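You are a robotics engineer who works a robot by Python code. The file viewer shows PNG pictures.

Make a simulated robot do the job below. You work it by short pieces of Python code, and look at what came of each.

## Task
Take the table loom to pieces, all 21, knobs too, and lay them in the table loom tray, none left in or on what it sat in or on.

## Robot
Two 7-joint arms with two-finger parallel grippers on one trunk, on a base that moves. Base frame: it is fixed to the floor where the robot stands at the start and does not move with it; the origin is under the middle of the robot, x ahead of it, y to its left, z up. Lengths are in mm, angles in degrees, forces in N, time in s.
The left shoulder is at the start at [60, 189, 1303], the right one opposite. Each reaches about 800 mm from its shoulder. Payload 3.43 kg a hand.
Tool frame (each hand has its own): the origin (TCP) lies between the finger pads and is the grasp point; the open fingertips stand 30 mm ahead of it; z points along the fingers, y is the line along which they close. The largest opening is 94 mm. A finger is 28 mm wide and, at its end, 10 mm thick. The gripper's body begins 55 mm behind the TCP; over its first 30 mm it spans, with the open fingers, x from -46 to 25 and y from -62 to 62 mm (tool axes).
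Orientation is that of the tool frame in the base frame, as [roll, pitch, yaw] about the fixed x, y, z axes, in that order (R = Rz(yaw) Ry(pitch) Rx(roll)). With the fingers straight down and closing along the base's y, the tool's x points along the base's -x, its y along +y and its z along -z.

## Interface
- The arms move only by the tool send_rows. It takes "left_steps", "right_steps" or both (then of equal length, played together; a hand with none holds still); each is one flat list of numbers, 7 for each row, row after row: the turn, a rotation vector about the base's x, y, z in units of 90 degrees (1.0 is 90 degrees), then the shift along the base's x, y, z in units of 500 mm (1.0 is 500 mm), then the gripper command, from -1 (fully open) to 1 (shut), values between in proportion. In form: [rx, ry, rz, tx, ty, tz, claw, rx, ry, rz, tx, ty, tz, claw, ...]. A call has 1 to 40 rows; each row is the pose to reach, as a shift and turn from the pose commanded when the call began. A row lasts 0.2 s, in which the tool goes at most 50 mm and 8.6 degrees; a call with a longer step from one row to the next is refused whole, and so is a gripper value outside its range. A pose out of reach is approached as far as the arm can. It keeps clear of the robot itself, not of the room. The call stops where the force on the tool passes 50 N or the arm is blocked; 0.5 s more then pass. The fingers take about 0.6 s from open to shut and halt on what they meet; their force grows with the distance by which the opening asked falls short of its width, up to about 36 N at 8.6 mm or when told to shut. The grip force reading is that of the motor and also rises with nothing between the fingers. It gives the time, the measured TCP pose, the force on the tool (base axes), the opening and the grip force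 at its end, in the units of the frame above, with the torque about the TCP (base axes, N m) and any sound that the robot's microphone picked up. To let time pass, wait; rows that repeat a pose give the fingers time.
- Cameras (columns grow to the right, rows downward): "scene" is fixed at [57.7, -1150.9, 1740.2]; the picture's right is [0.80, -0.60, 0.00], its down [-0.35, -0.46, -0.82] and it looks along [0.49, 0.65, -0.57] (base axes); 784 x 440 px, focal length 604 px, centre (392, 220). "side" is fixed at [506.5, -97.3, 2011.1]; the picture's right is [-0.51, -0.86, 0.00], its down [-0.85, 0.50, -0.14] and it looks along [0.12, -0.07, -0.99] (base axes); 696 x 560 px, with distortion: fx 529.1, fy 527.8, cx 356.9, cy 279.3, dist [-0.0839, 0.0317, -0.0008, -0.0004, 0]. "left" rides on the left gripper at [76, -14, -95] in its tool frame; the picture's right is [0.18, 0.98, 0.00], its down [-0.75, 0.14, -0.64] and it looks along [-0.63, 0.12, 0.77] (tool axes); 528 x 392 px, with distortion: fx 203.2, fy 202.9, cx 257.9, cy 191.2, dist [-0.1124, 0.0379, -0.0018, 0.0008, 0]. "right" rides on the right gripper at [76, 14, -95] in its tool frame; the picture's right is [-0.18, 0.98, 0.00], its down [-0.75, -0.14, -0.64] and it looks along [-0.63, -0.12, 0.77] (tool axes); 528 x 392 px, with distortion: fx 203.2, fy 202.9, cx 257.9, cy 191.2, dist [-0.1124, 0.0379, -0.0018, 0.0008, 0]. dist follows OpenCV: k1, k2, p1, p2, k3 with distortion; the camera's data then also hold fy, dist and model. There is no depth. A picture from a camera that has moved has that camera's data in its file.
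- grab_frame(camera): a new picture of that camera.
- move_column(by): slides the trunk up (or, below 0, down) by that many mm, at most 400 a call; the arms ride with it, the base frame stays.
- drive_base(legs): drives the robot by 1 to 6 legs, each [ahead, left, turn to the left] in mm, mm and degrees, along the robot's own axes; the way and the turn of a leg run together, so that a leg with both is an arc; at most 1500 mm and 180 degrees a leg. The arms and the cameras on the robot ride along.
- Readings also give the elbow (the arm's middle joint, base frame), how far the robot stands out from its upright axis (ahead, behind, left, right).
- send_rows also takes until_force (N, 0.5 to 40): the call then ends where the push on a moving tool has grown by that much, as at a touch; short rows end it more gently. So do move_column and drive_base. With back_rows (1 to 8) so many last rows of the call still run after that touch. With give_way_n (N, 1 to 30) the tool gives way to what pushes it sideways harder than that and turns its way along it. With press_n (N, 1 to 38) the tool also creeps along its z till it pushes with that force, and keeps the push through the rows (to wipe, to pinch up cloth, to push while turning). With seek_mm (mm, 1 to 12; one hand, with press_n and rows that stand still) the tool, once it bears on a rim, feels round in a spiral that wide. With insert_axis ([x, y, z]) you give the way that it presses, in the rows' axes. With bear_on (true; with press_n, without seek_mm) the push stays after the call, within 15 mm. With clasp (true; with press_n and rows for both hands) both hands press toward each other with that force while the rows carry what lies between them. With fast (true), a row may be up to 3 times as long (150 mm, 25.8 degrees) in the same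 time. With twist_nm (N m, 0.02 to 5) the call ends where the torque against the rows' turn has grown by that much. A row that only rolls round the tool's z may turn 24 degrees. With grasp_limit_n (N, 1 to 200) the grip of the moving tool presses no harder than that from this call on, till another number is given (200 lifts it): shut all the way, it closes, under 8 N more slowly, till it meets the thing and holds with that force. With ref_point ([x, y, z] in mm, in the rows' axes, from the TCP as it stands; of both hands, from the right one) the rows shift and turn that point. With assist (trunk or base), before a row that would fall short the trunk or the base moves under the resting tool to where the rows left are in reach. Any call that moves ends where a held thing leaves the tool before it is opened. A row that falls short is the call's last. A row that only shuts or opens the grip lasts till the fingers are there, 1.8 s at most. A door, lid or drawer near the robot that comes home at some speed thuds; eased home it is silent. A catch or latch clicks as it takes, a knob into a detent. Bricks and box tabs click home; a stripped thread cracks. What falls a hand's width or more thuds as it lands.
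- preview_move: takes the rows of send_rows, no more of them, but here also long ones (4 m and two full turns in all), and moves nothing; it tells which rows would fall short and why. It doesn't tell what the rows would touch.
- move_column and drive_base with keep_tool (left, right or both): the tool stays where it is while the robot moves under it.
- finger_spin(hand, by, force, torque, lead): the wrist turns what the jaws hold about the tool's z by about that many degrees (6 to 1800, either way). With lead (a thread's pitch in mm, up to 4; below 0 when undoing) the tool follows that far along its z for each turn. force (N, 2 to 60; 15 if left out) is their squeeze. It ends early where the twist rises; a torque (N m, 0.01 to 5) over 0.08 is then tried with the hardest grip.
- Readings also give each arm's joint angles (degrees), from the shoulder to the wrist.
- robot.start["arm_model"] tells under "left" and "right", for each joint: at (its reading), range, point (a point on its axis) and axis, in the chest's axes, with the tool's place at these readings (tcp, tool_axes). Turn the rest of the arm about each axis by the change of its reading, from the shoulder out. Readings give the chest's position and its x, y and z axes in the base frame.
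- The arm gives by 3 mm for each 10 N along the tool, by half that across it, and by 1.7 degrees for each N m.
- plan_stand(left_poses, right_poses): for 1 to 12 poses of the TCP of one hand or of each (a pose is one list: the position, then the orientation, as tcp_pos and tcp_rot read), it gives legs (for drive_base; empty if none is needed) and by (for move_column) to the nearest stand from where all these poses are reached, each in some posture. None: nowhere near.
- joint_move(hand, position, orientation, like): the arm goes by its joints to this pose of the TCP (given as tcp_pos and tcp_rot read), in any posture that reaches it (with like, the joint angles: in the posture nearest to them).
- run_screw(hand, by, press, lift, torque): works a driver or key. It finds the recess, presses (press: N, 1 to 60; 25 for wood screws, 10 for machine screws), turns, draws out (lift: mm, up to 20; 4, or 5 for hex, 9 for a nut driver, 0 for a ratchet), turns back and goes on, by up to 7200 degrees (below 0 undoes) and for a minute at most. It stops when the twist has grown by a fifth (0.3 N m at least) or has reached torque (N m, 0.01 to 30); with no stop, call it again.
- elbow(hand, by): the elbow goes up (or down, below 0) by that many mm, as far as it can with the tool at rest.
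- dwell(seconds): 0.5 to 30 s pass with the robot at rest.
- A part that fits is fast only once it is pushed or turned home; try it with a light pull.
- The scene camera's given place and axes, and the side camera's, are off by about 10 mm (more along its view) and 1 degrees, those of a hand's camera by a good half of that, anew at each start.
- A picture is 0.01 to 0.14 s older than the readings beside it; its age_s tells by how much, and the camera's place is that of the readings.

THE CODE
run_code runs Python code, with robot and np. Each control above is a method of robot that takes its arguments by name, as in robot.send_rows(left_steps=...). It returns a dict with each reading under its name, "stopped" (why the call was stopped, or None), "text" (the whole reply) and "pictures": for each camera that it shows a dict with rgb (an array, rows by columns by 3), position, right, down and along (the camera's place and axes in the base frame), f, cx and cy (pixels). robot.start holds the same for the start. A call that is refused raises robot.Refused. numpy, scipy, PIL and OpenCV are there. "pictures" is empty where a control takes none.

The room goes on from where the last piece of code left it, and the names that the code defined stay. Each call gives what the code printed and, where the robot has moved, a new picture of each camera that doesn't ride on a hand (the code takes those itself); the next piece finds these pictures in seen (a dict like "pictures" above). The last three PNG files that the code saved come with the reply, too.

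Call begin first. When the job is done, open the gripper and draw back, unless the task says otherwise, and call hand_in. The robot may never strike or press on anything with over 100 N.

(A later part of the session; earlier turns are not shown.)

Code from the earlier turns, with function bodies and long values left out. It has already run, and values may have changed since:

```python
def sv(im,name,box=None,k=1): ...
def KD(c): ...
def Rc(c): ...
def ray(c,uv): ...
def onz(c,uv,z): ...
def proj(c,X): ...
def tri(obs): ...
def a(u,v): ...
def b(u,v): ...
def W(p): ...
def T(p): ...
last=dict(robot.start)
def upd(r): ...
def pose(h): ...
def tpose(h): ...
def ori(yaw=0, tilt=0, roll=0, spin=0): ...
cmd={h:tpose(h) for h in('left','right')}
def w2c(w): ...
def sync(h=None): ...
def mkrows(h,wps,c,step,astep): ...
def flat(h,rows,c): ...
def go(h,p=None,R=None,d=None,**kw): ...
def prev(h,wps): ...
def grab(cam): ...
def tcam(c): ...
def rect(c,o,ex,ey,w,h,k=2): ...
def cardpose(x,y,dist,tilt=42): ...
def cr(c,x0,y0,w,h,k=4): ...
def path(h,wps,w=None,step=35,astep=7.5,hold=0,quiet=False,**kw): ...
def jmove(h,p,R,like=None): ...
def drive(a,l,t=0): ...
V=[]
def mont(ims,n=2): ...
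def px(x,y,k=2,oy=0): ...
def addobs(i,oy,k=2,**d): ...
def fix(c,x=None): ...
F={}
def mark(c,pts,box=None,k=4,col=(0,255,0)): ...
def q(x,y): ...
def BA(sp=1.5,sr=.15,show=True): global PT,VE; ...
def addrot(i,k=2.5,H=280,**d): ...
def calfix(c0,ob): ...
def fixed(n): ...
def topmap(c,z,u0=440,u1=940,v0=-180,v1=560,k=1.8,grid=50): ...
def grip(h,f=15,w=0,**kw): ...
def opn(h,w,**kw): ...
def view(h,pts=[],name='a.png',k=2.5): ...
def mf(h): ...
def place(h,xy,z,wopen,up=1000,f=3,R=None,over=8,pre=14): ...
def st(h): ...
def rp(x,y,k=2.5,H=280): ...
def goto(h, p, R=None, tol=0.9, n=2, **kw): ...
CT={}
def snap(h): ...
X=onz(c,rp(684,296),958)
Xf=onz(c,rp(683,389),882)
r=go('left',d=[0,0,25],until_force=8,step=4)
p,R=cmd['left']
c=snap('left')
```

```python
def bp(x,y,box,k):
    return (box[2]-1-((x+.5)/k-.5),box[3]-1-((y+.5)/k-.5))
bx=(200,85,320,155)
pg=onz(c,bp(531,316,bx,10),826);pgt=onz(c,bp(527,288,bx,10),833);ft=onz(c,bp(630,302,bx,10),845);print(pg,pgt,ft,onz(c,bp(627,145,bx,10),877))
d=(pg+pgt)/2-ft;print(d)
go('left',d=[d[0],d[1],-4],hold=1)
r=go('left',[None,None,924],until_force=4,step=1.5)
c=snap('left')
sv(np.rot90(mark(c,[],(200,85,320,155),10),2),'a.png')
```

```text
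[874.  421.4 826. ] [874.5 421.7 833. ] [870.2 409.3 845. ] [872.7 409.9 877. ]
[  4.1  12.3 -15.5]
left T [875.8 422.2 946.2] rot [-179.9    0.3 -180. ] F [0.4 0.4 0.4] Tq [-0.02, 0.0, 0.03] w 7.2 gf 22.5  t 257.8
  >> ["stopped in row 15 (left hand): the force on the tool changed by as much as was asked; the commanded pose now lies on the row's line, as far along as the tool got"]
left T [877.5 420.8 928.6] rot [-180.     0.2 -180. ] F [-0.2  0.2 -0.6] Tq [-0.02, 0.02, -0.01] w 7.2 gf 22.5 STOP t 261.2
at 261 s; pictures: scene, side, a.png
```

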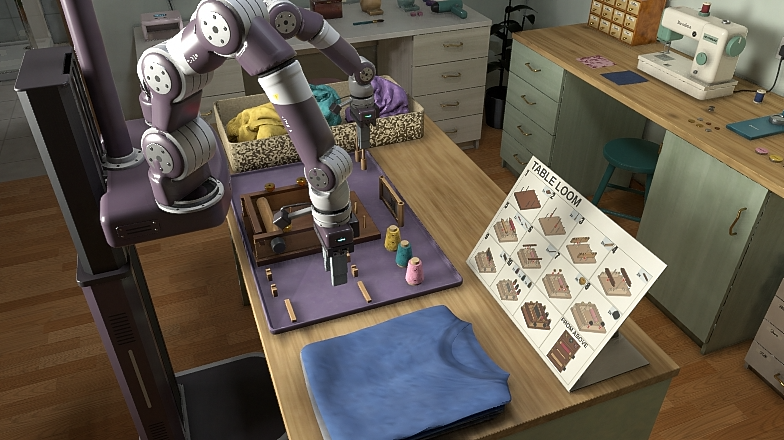

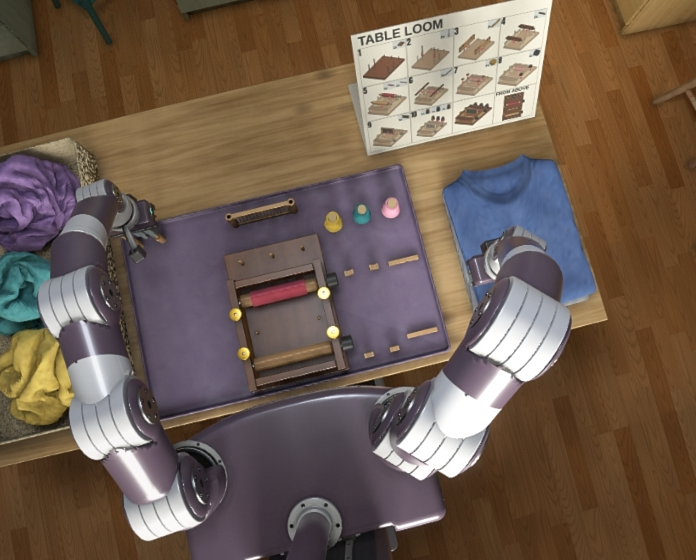

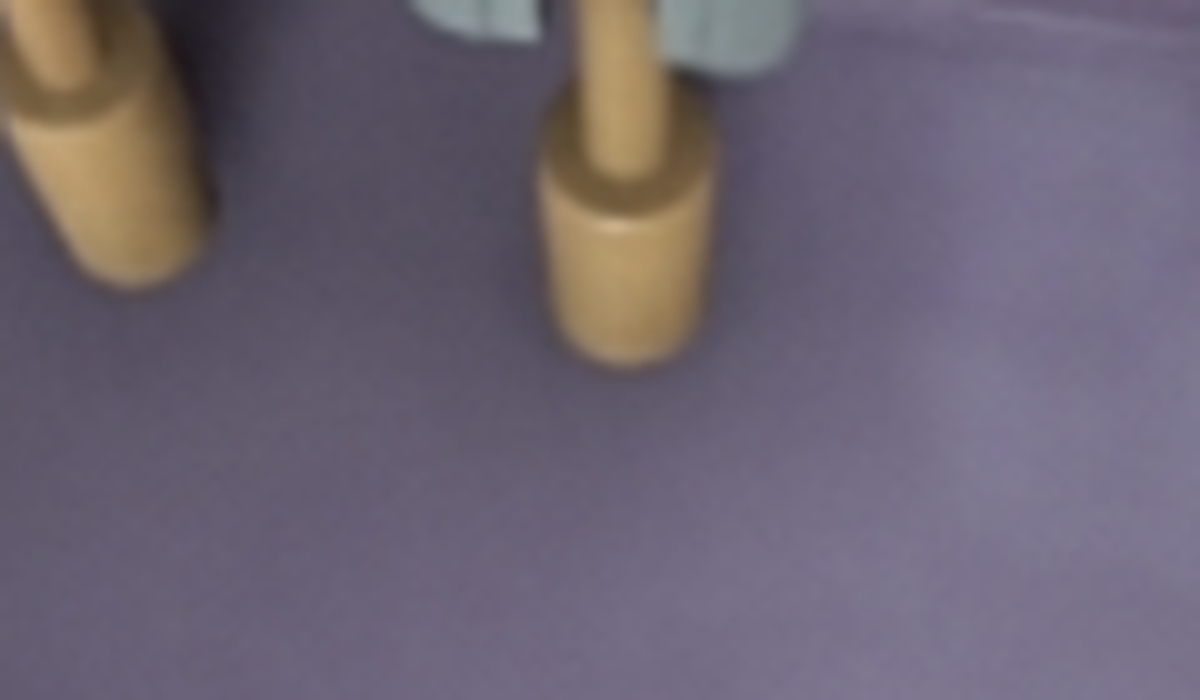

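```python
opn('left',26,quiet=True)
go('left',d=[0,0,50],step=10,quiet=True)
go('left',[None,None,1010],quiet=True)
go('left',[720,370,1020],quiet=True)
go('right',[660,-100,1030],quiet=True)
drive(-95,0)
go('left',[609,272,1000],ori(),w=34,quiet=True)
go('left',[609,272,955],hold=1)
cl=view('left',[PT[n] for n in('nutLN','nutLF','nutRN','nutRF')],'a.png')
go('right',[538,40,1000],ori(yaw=90),w=44,quiet=True)
go('right',[538,52,950],hold=1)
cr_=view('right',[PT[n] for n in('nutLN','nutLF','nutRN','nutRF','knobN','knobF')],'b.png')
```

```text
None [257.7, 114.4, -16.3] [214.6 182.9   0. ]
left T [608.  272.5 954.4] rot [180.    0.1 179.9] F [ 0.1  0.3 -0.7] Tq [-0.01, 0.01, -0.02] w 34.0 gf 0.0  t 271.7
right T [537.6  52.9 952.9] rot [180.   -0.2 -90. ] F [-0.2 -0.5 -0.7] Tq [-0.0, 0.01, 0.01] w 43.9 gf 0.0  t 275.7
at 276 s; pictures: scene, side, a.png, b.png
```

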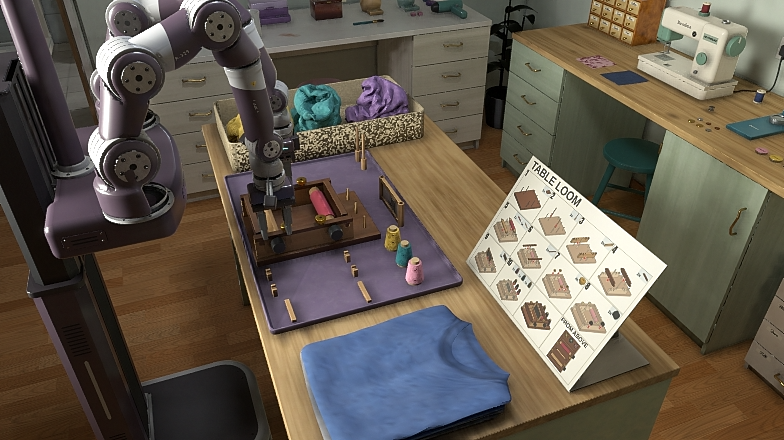

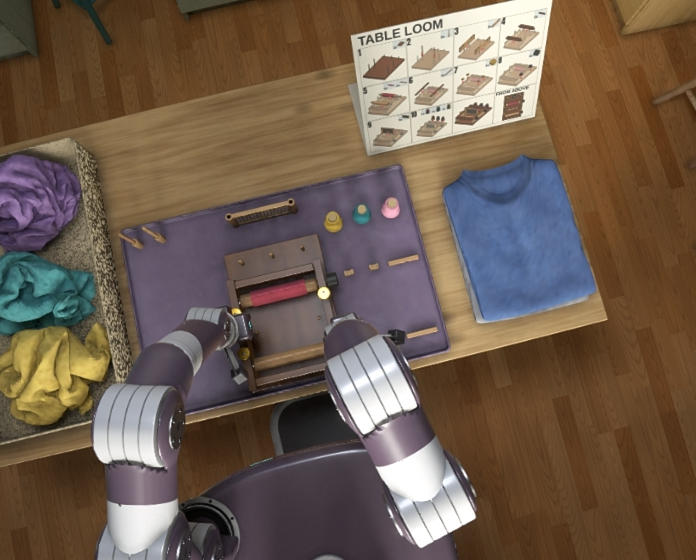

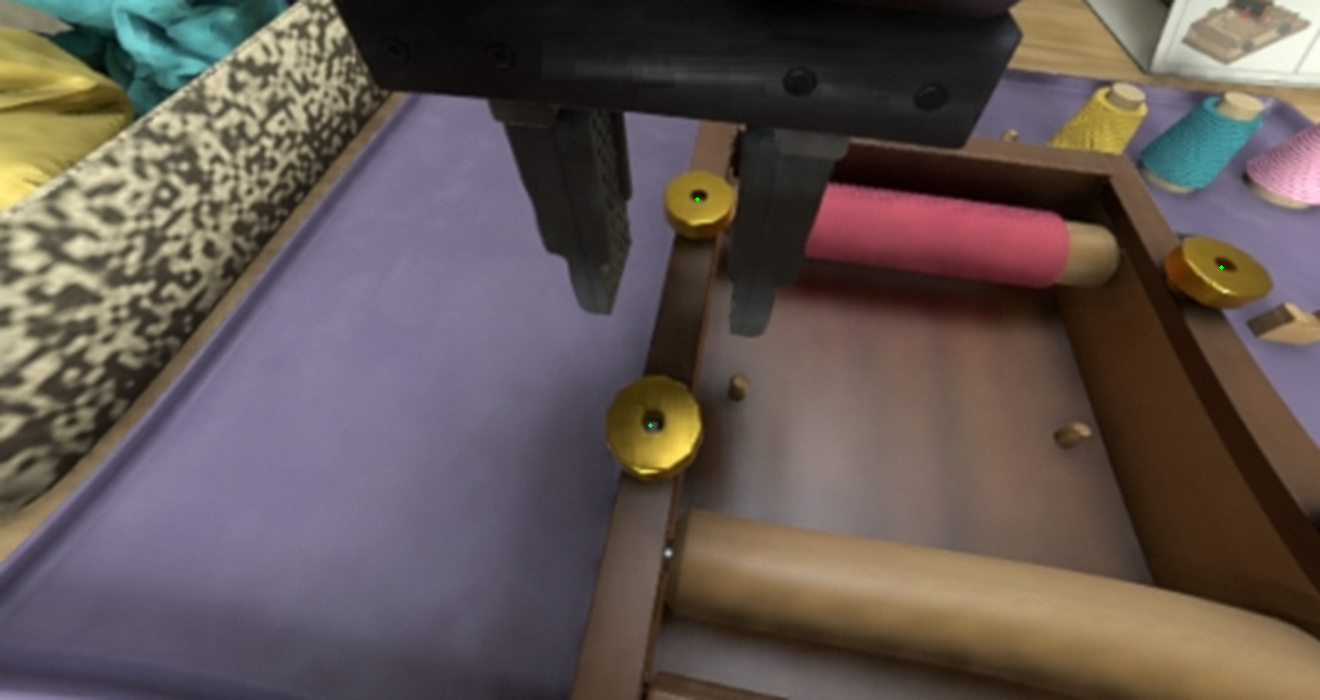

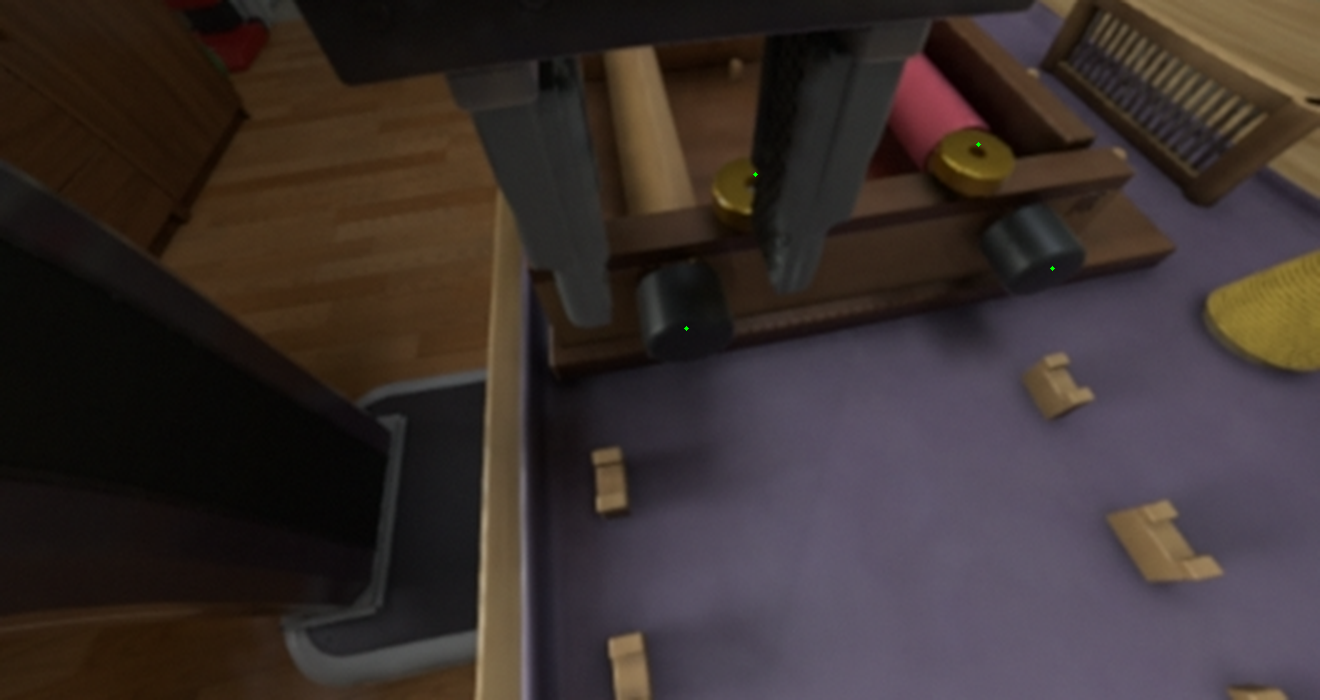

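```python
sync('right')
r=go('left',[609,271.3,918],until_force=5,step=10); assert not r['stopped']
grip('left',25)
go('right',[538.3,55,945],quiet=True)
r=go('right',[538.3,55,903],until_force=5,step=8); assert not r['stopped']
grip('right',30)
view('right',[],'a.png',k=2)
for i in range(5):
    r=go('right',d=[0,-0.8,0],hold=2,quiet=True)
    print(i,tpose('right')[0],mf('right'),mf('left'),r.get('heard'))
    if r.get('heard'): break
view('right',[],'b.png',k=2)
```

```text
left T [609.4 270.1 917.8] rot [180.    0.1 179.9] F [ 0.8 -0.5  1.1] Tq [-0.0, 0.01, 0.0] w 34.0 gf 0.0  t 277.6
left T [608.3 271.7 919.6] rot [-179.9   -0.1  179.9] F [ 2.   3.3 -0.4] Tq [0.08, -0.03, 0.02] w 15.4 gf 22.2  t 278.9
  >> ["stopped in row 3 (right hand): the force on the tool changed by as much as was asked; the commanded pose now lies on the row's line, as far along as the tool got"]
right T [538.5  55.9 934.1] rot [-180.     0.   -90.1] F [-0.7 -0.6 -1.6] Tq [-0.01, 0.03, 0.0] w 43.6 gf 0.1 STOP t 280.6
Traceback (most recent call last):
  File "code42", line 6, in <module>
    r=go('right',[538.3,55,903],until_force=5,step=8); assert not r['stopped']
                                                              ^^^^^^^^^^^^^^^^
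AssertionError
at 281 s; pictures: scene, side
```

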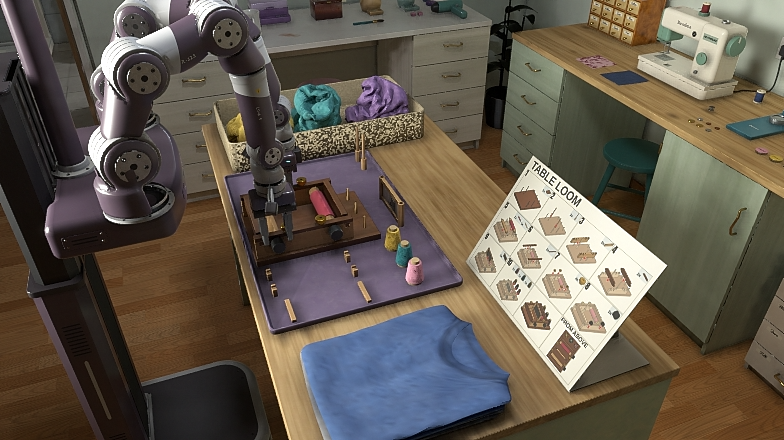

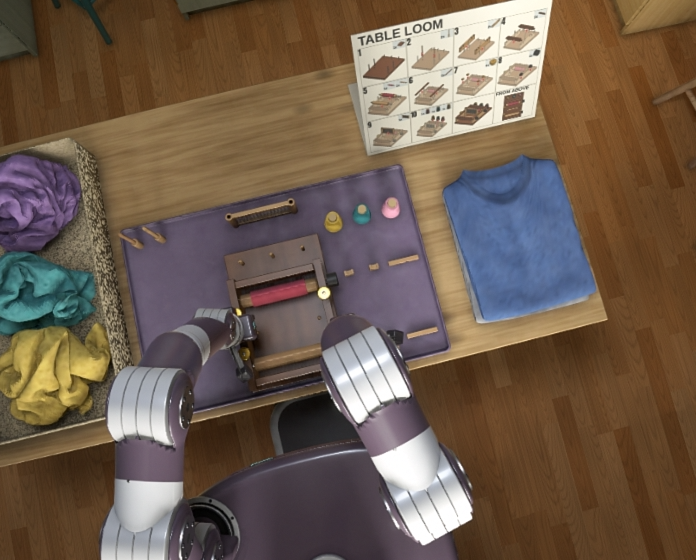

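```python
view('right',[PT['nutRN'],PT['nutRF']],'a.png',k=2.5)
c=snap('left'); sv(np.rot90(c['rgb'][:280],2),'b.png',k=2.5)
```

```text
at 281 s; pictures: a.png, b.png
```

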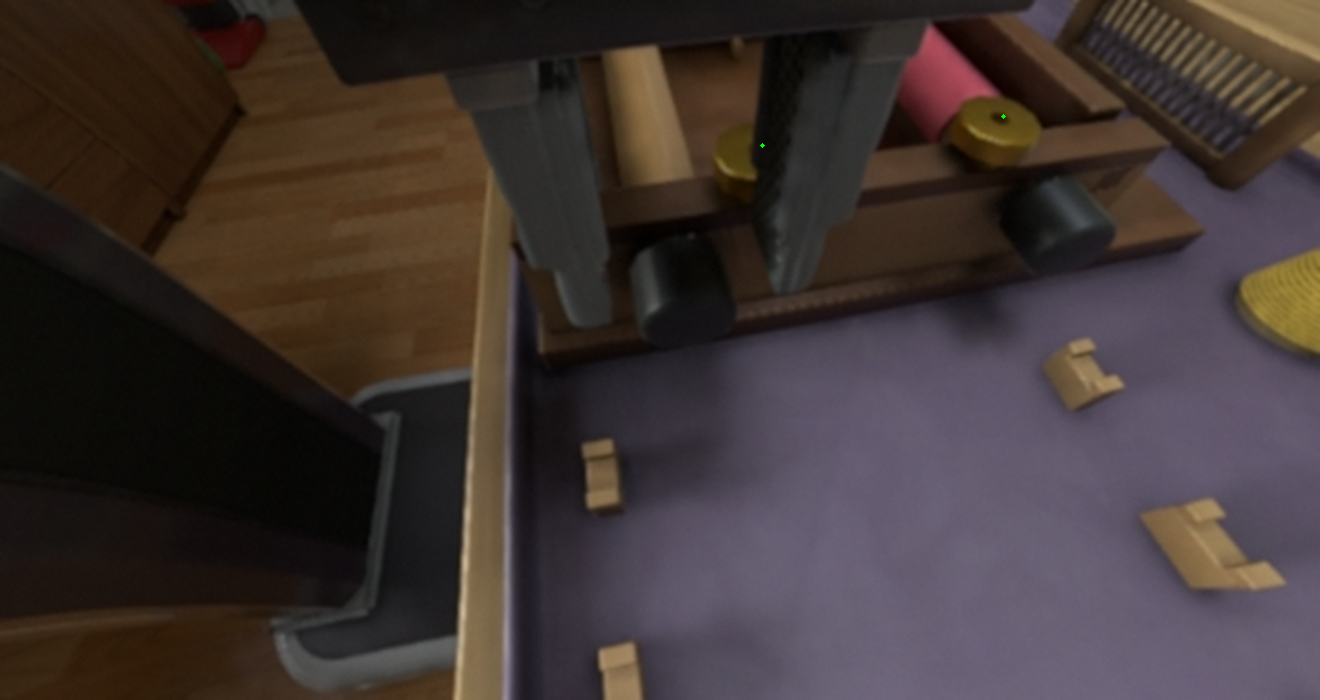

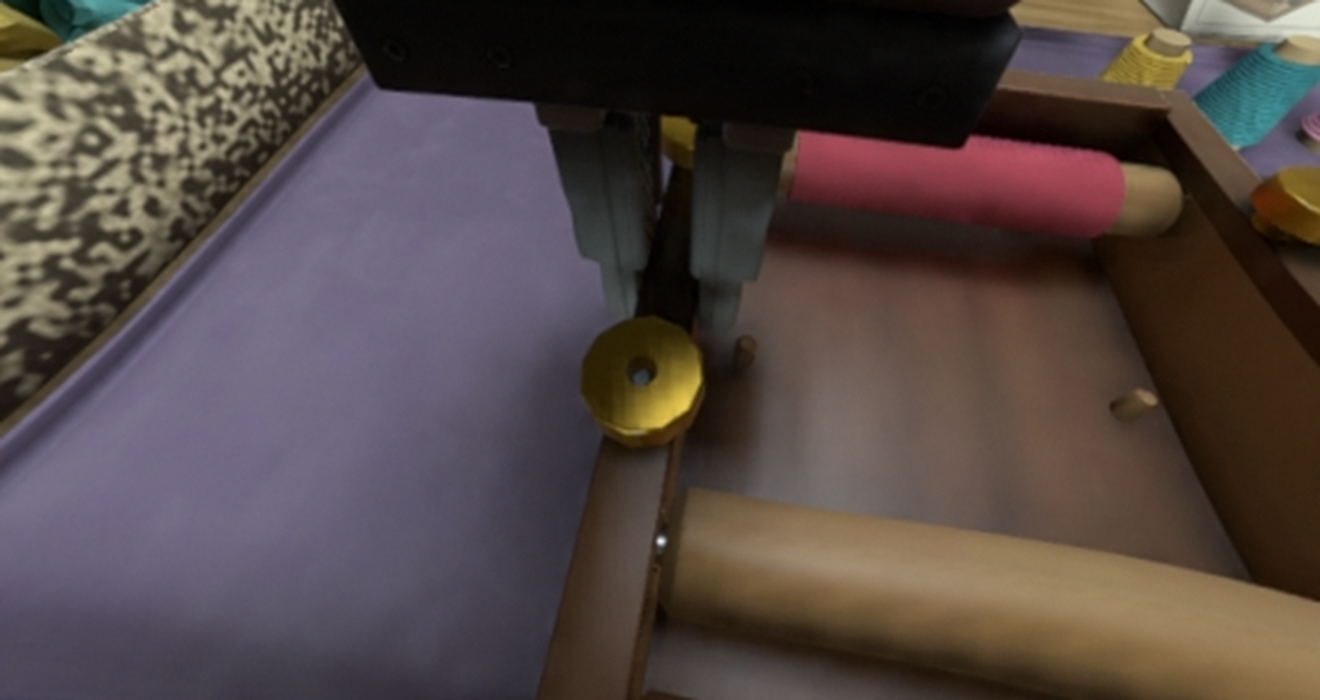

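```python
go('right',[538,50.5,938],quiet=True)
r=go('right',[538,50.5,903],until_force=5,step=6); assert not r['stopped']
grip('right',30)
view('right',[],'a.png',k=2)
for i in range(5):
    r=go('right',d=[0,-0.8,0],hold=2,quiet=True)
    print(i,tpose('right')[0],mf('right'),mf('left'),r.get('heard'))
    if r.get('heard'): break
view('right',[],'b.png',k=2)
```

```text
right T [539.8  51.  902. ] rot [180.    0.1 -90.1] F [-0.5 -0.6  0.9] Tq [0.02, -0.03, -0.01] w 43.6 gf 0.2  t 283.1
right T [539.3  51.3 902.3] rot [179.9  -0.1 -90. ] F [-0.2 -0.1 -0.5] Tq [-0.06, -0.03, -0.02] w 30.7 gf 27.4  t 284.3
0 [539.8  50.5 902.7] [0.2 0.2 0.4] [ 0.1 -0.9 -0. ] None
  >> ['heard: pop']
1 [539.4  49.  903.7] [-0.5  0.7 -0.1] [ 0.2 -1.1 -0.1] pop
at 286 s; pictures: scene, side, a.png, b.png
```

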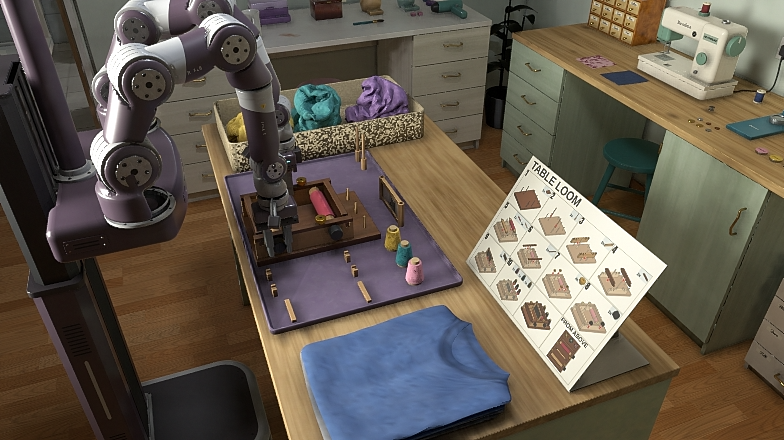

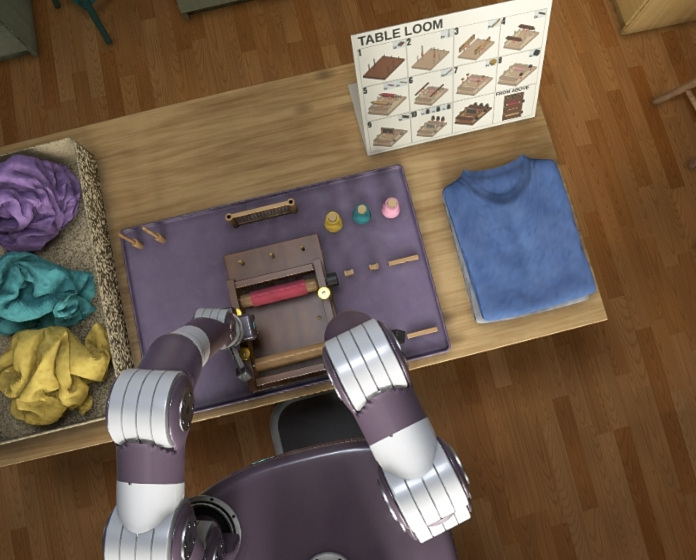

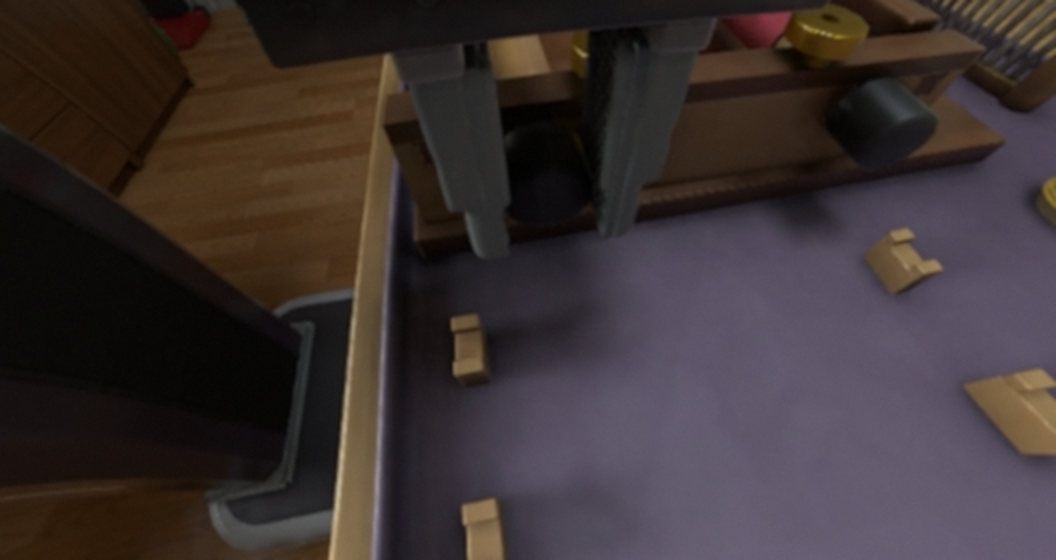

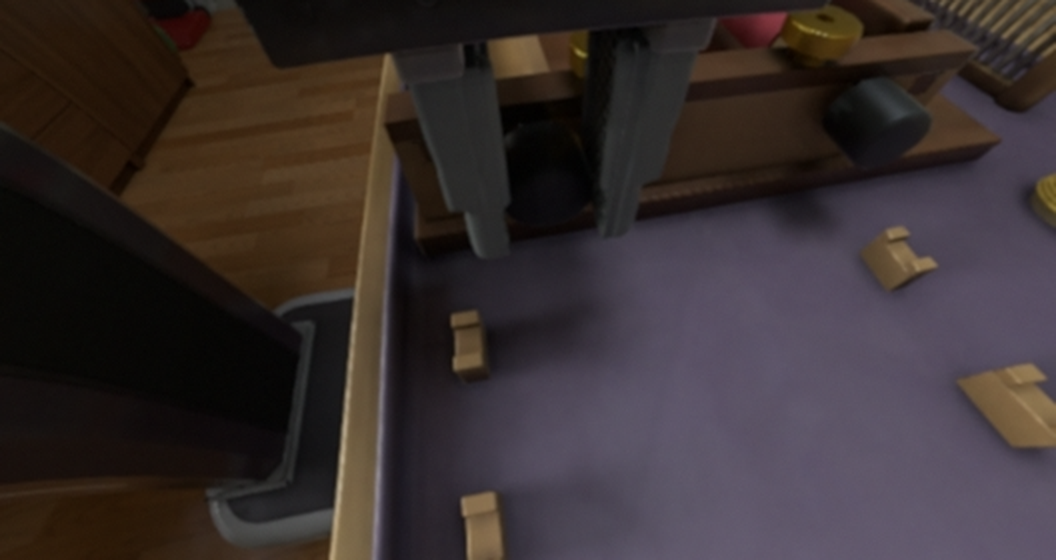

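```python
r=go('right',d=[0,-30,0],until_force=8,step=3); assert not r['stopped']
go('right',d=[0,-10,60],step=15,quiet=True)
view('right',[],'a.png',k=2)
path('right',[([650,-60,965],ori(yaw=45)),([755,-105,950],ori())],quiet=True)
place('right',(755,-105),859.5,42,up=960,over=3)
view('right',[],'b.png',k=2)
```

```text
right T [539.6  19.2 903.1] rot [179.7   0.  -90.1] F [-0.4  0.5  0.5] Tq [0.02, -0.02, 0.01] w 30.7 gf 27.5  t 288.3
  >> ["stopped in row 6 (right hand): the force on the tool changed by as much as was asked; the commanded pose now lies on the row's line, as far along as the tool got"]
right T [ 754.  -107.4  858.9] rot [-179.9    0.1 -179.8] F [ 0.9 -0.2  0.3] Tq [-0.01, -0.01, 0.01] w 30.7 gf 27.5 STOP t 296.0
at 299 s; pictures: scene, side, a.png, b.png
```

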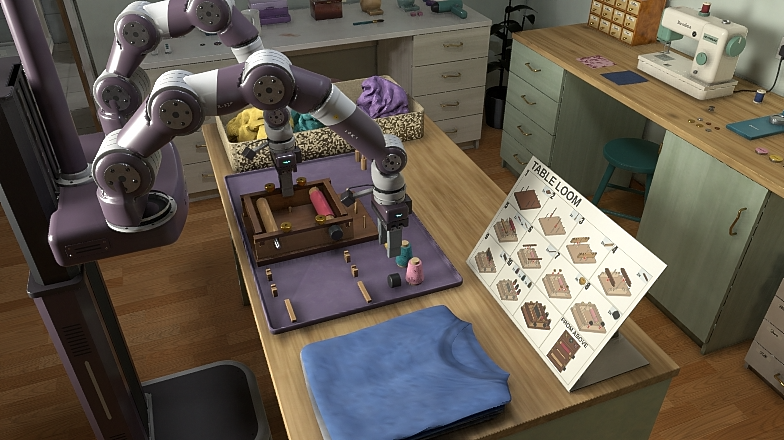

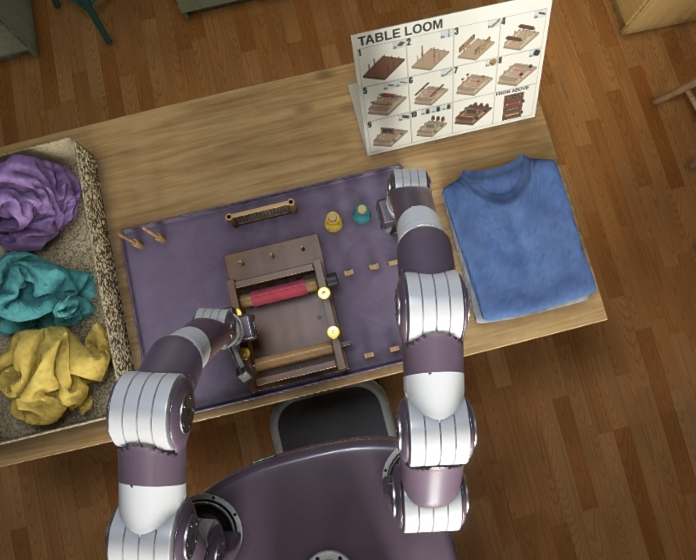

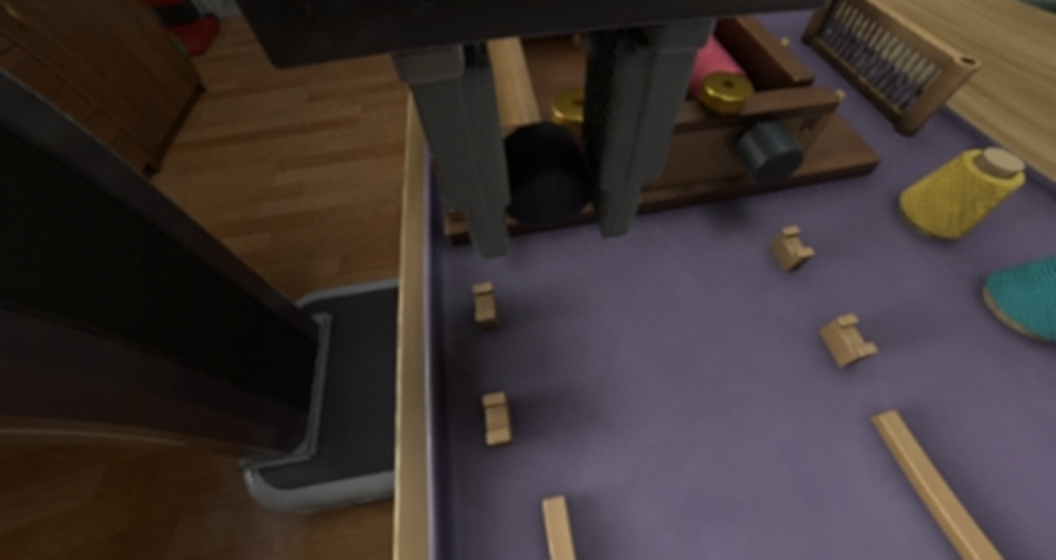

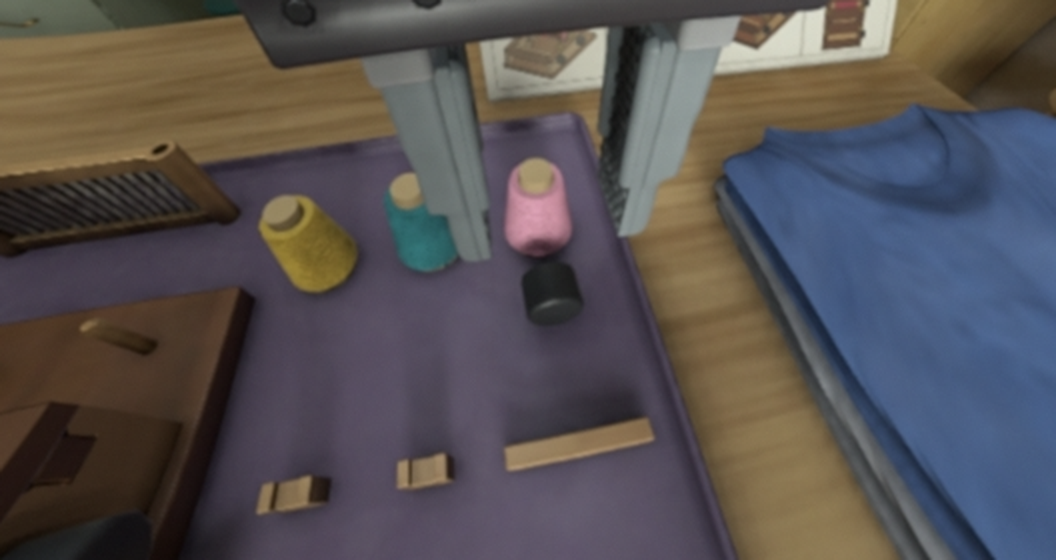

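```python
path('right',[([700,-20,975],ori(yaw=45)),([678.3,50,960],ori(yaw=90))],w=44,quiet=True)
go('right',[678.3,50,940],hold=1)
view('right',[PT['nutRF'],PT['knobF']],'a.png',k=2)
r=go('right',[678.3,50,903],until_force=5,step=6); assert not r['stopped']
grip('right',30)
for i in range(6):
    r=go('right',d=[0,-0.8,0],hold=2,quiet=True)
    print(i,tpose('right')[0],mf('right'),mf('left'),r.get('heard'))
    if r.get('heard'): break
view('right',[],'b.png',k=2)
```

```text
right T [678.4  51.1 940.4] rot [-180.    -0.3  -90.3] F [-0.5  0.9  0.1] Tq [0.02, -0.02, 0.0] w 43.8 gf 0.0  t 302.5
right T [678.2  51.1 903.1] rot [-180.    -0.3  -90.3] F [ 0.3 -0.  -0.2] Tq [-0.01, -0.0, -0.01] w 43.8 gf 0.0  t 304.4
right T [678.6  51.  904.1] rot [180.    0.  -89.7] F [-0.1  0.1 -0.1] Tq [-0.14, 0.0, 0.03] w 30.6 gf 27.0  t 305.7
0 [678.8  51.  904. ] [-2.   1.4  0.4] [ 0.8 -1.5  0.1] None
1 [678.7  50.5 902.9] [-2.1  1.5 -0.2] [ 0.6 -1.6  0.4] None
2 [678.7  50.2 902.9] [-2.8  3.6 -0.2] [ 0.4 -2.8  0.3] None
  >> ['heard: pop']
3 [680.3  47.9 902.6] [-2.6  0.7  0.2] [ 0.8 -0.4  0.4] pop
at 309 s; pictures: scene, side, a.png, b.png
```

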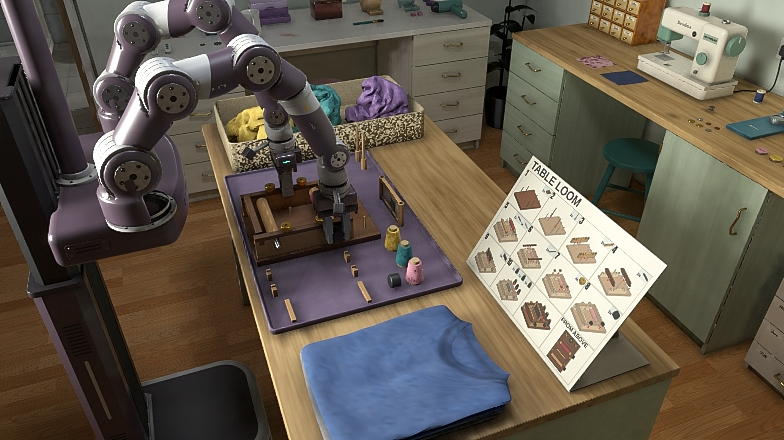

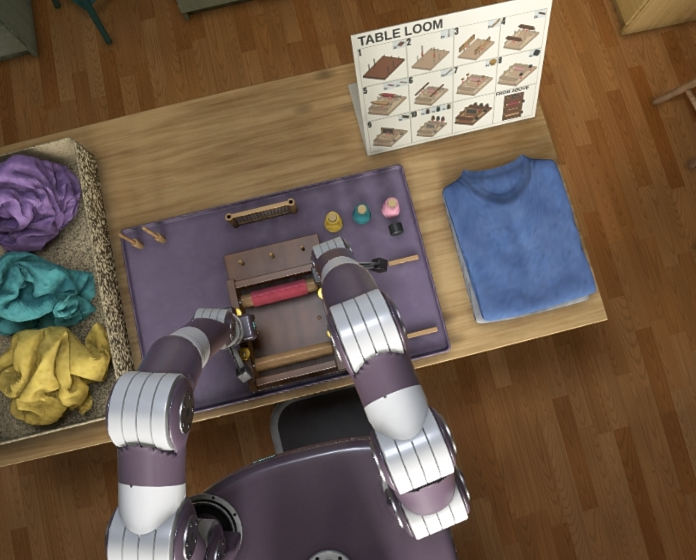

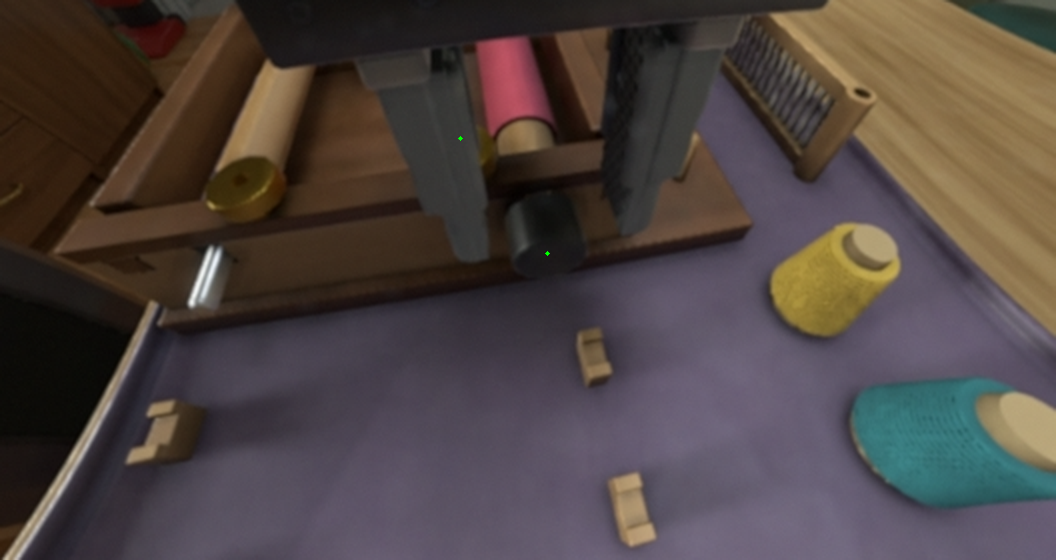

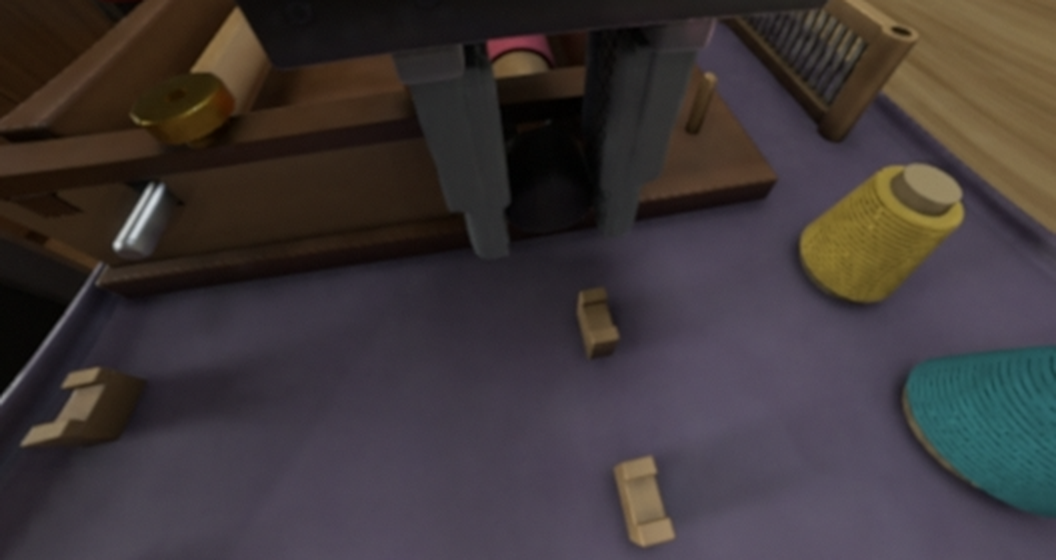

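```python
r=go('right',d=[-0.5,-30,0],until_force=8,step=3); assert not r['stopped']
go('right',d=[0,-10,60],step=15,quiet=True)
path('right',[([720,-20,965],ori(yaw=45)),([755,-45,950],ori())],quiet=True)
place('right',(755,-45),859.5,42,up=960,over=4)
view('right',[],'b.png',k=2)
go('right',[620,20,990],quiet=True)
go('right',[567.5,84,975],ori(yaw=45),w=40,quiet=True)
go('right',[567.5,84,960],hold=1)
c1=view('right',[PT['nutRN'],PT['nutRF']],'a.png')
print(last['text'])
```

```text
right T [679.9  17.9 903.9] rot [-180.     0.2  -89.6] F [-0.7  0.6  1.3] Tq [-0.0, -0.05, -0.03] w 30.6 gf 28.0  t 311.0
  >> ["stopped in row 6 (right hand): the force on the tool changed by as much as was asked; the commanded pose now lies on the row's line, as far along as the tool got"]
right T [756.1 -42.8 860.8] rot [-180.    -0.1 -179.9] F [-0.2  0.1  0.8] Tq [-0.0, 0.04, -0.01] w 30.6 gf 27.1 STOP t 318.7
right T [567.2  84.7 959.4] rot [ 179.7   -0.1 -135.2] F [-0.5  0.2  0. ] Tq [-0.01, -0.01, 0.01] w 39.7 gf 0.1  t 324.9
time_s: 324.9
left_tcp_pos: [660.4, 87.8, 919.8]
left_tcp_rot: [179.9, -0.3, 163.4]
left_contact_force: [0.1, -1.0, 0.3]
left_torque: [-0.02, 0.1, 0.0]
left_gripper_width: 15.4
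left_grasp_force: 22.7
left_joint angles: [-16.6, 28.3, 35.9, 98.1, 0.1, 17.8, 16.1]
left_elbow: [564.4, 150.6, 1372.4]
right_tcp_pos: [567.9, -79.9, 959.4]
right_tcp_rot: [179.7, -0.1, -151.7]
right_contact_force: [-0.4, 0.3, 0.0]
right_torque: [-0.01, -0.01, 0.01]
right_gripper_width: 39.7
right_grasp_force: 0.1
right_joint angles: [-17.3, 14.0, 40.5, 107.4, 0.5, 18.2, -27.8]
right_elbow: [453.0, -81.0, 1411.5]
right joints allow a turn about the tool's z of: [200.0, -140.0]
trunk travel left (down, up): [-766.0, 224.0]
robot x, y, heading: [257.9, 114.3, -16.3]
stands out: [445.0, 265.0, 270.0, 271.0]
chest position: [258.7, 111.5, 1192.9]
chest axes: [[0.9599, -0.2803, -0.0017], [0.2803, 0.9599, 0.0002], [0.0016, -0.0007, 1.0]]
at 325 s; pictures: scene, side, b.png, a.png
```

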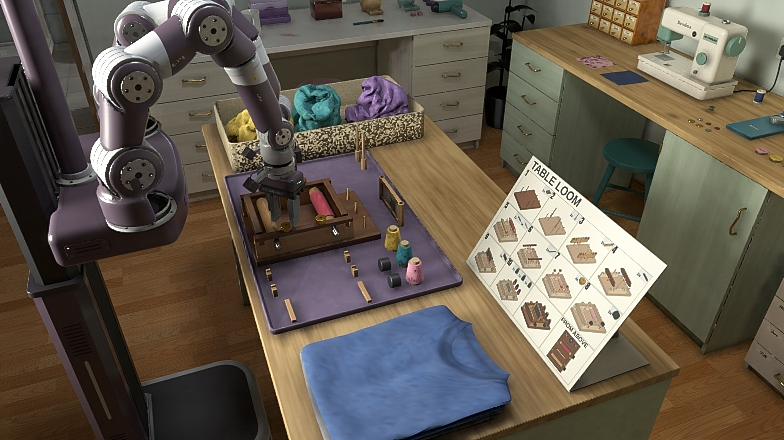

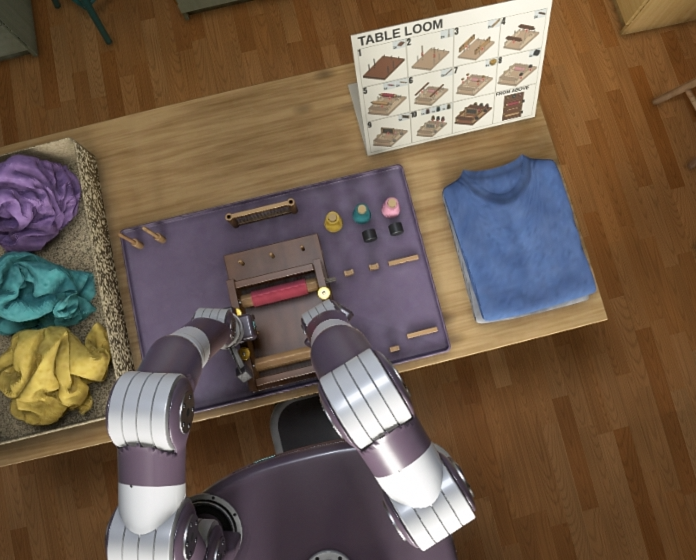

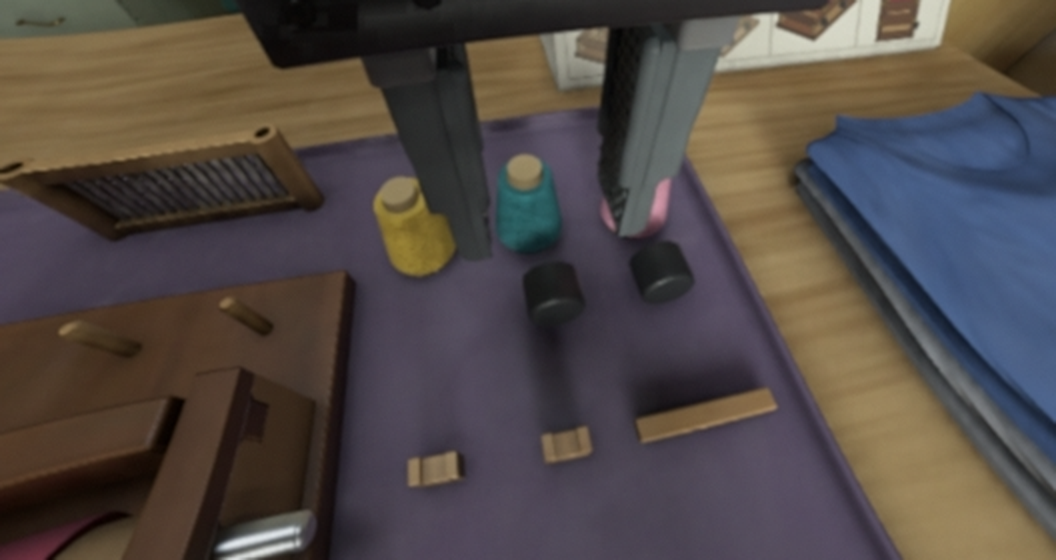

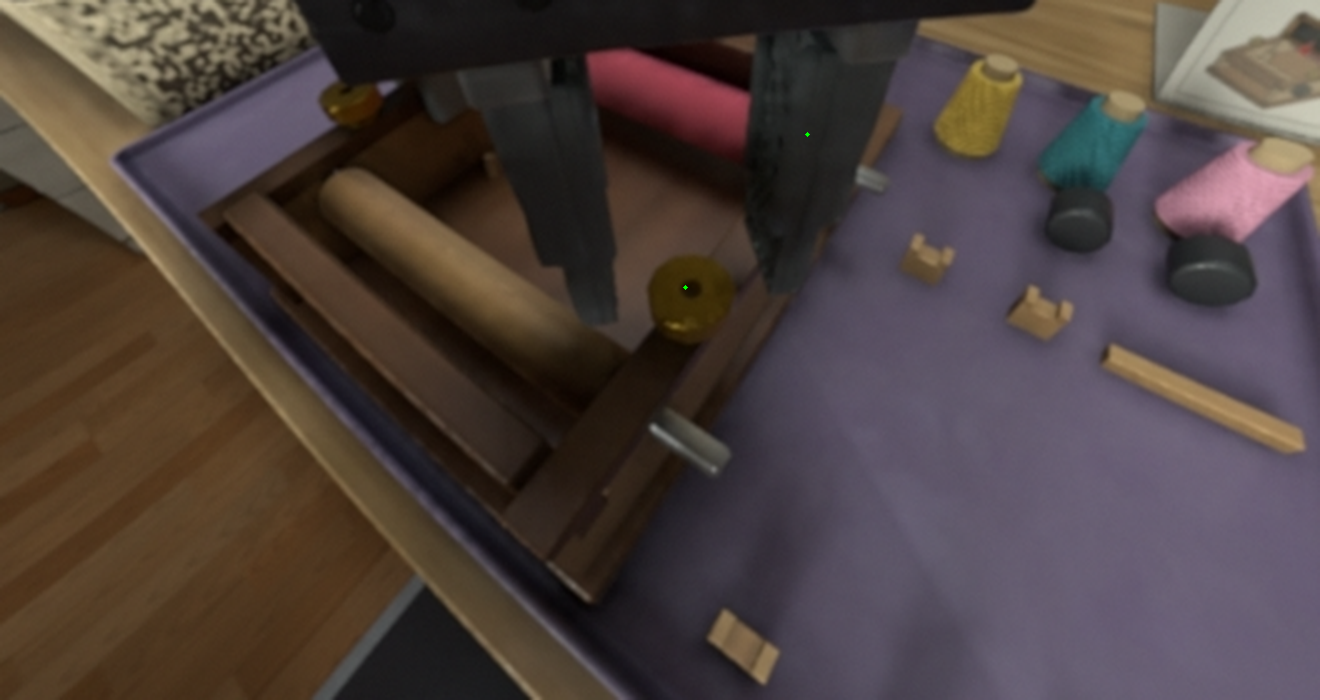

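```python
def zoom(c,X,r=30,k=12):
    u,v=proj(c,X)[0]; box=(int(u)-r,int(v)-r,int(u)+r,int(v)+r)
    return np.rot90(mark(c,[X],box,k),2),box
go('right',R=ori(yaw=135),hold=1);c2=snap('right')
go('right',R=ori(yaw=45),quiet=True);go('right',R=ori(yaw=-45),hold=1);c3=snap('right')
zs=[zoom(c,PT['nutRN'],25,9) for c in(c1,c2,c3)]
sv(mont([z[0] for z in zs],3),'a.png');print([z[1] for z in zs])
```

```text
right T [567.9  85.  959.3] rot [179.7   0.1 -45.1] F [-0.1  0.9  0.4] Tq [-0.04, -0.01, -0.01] w 39.7 gf 0.0  t 327.7
right T [568.5  83.7 959.1] rot [-179.7   -0.1  135. ] F [-0.3 -0.7  0. ] Tq [-0.03, 0.0, 0.01] w 39.7 gf 0.0  t 333.2
[(228, 139, 278, 189), (228, 139, 278, 189), (227, 139, 277, 189)]
at 333 s; pictures: scene, side, a.png
```

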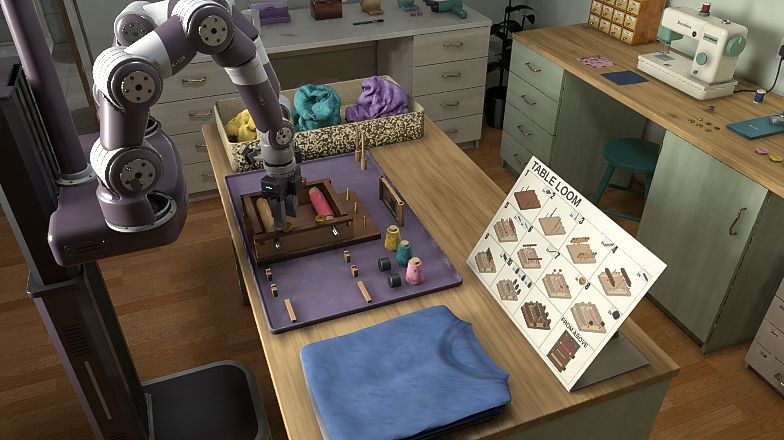

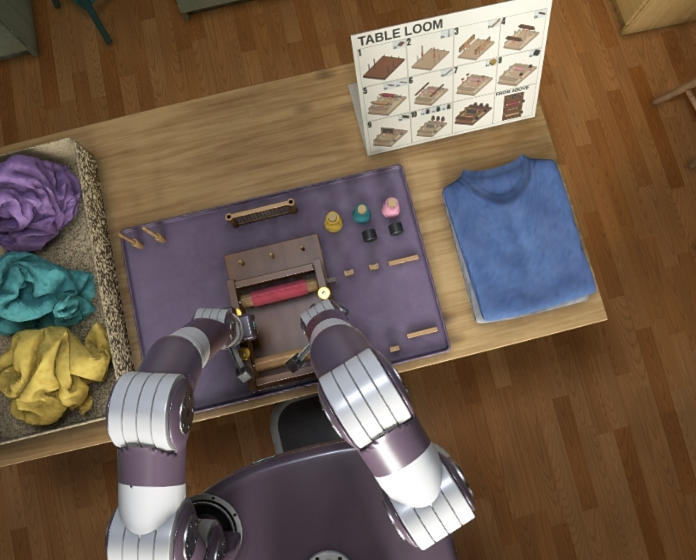

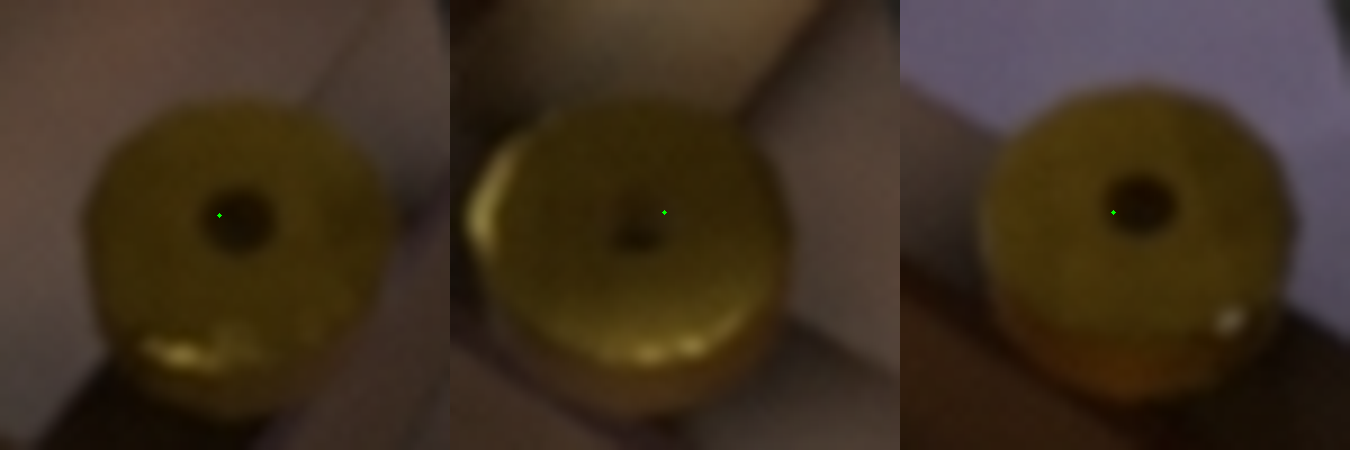

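```python
ob=[(c1,bp(239,221,zs[0][1],9)),(c2,bp(636-450,222,zs[1][1],9)),(c3,bp(1140-900,204,zs[2][1],9))]
X,e=tri(ob);print(X,e,[onz(c,uv,919.6) for c,uv in ob])
go('right',[X[0],X[1],955],ori(yaw=20),quiet=True)
r=go('right',[None,None,X[2]+17.5],until_force=5,step=5); assert not r['stopped']
grip('right',20)
for i in range(2):
    r=go('right',d=[0,0,1],hold=3,quiet=True)
    print(i,tpose('right')[0],mf('right'),mf('left'),r.get('heard'))
    if r.get('heard'): break
view('right',[],'a.png',k=2)
```

```text
[566.3  81.7 920.3] [0.9 0.4 0.8] [array([567.8,  82.2, 919.6]), array([565.8,  81.8, 919.6]), array([565.9,  81.9, 919.6])]
right T [566.8  80.8 937. ] rot [ 179.9    0.  -159.8] F [ 0.5 -0.3  0.8] Tq [-0.0, 0.05, 0.0] w 39.7 gf 0.0  t 336.5
right T [566.4  80.9 937.7] rot [ 179.7   -0.1 -159.9] F [1.3 2.5 2.2] Tq [0.04, 0.02, -0.01] w 24.4 gf 17.3  t 338.1
0 [566.4  80.9 937.7] [ 1.   2.9 -3.9] [-0.7 -2.5  0.2] None
1 [566.4  80.9 937.7] [ 0.9  3.  -3.7] [-0.7 -2.2  0.1] None
at 340 s; pictures: scene, side, a.png
```

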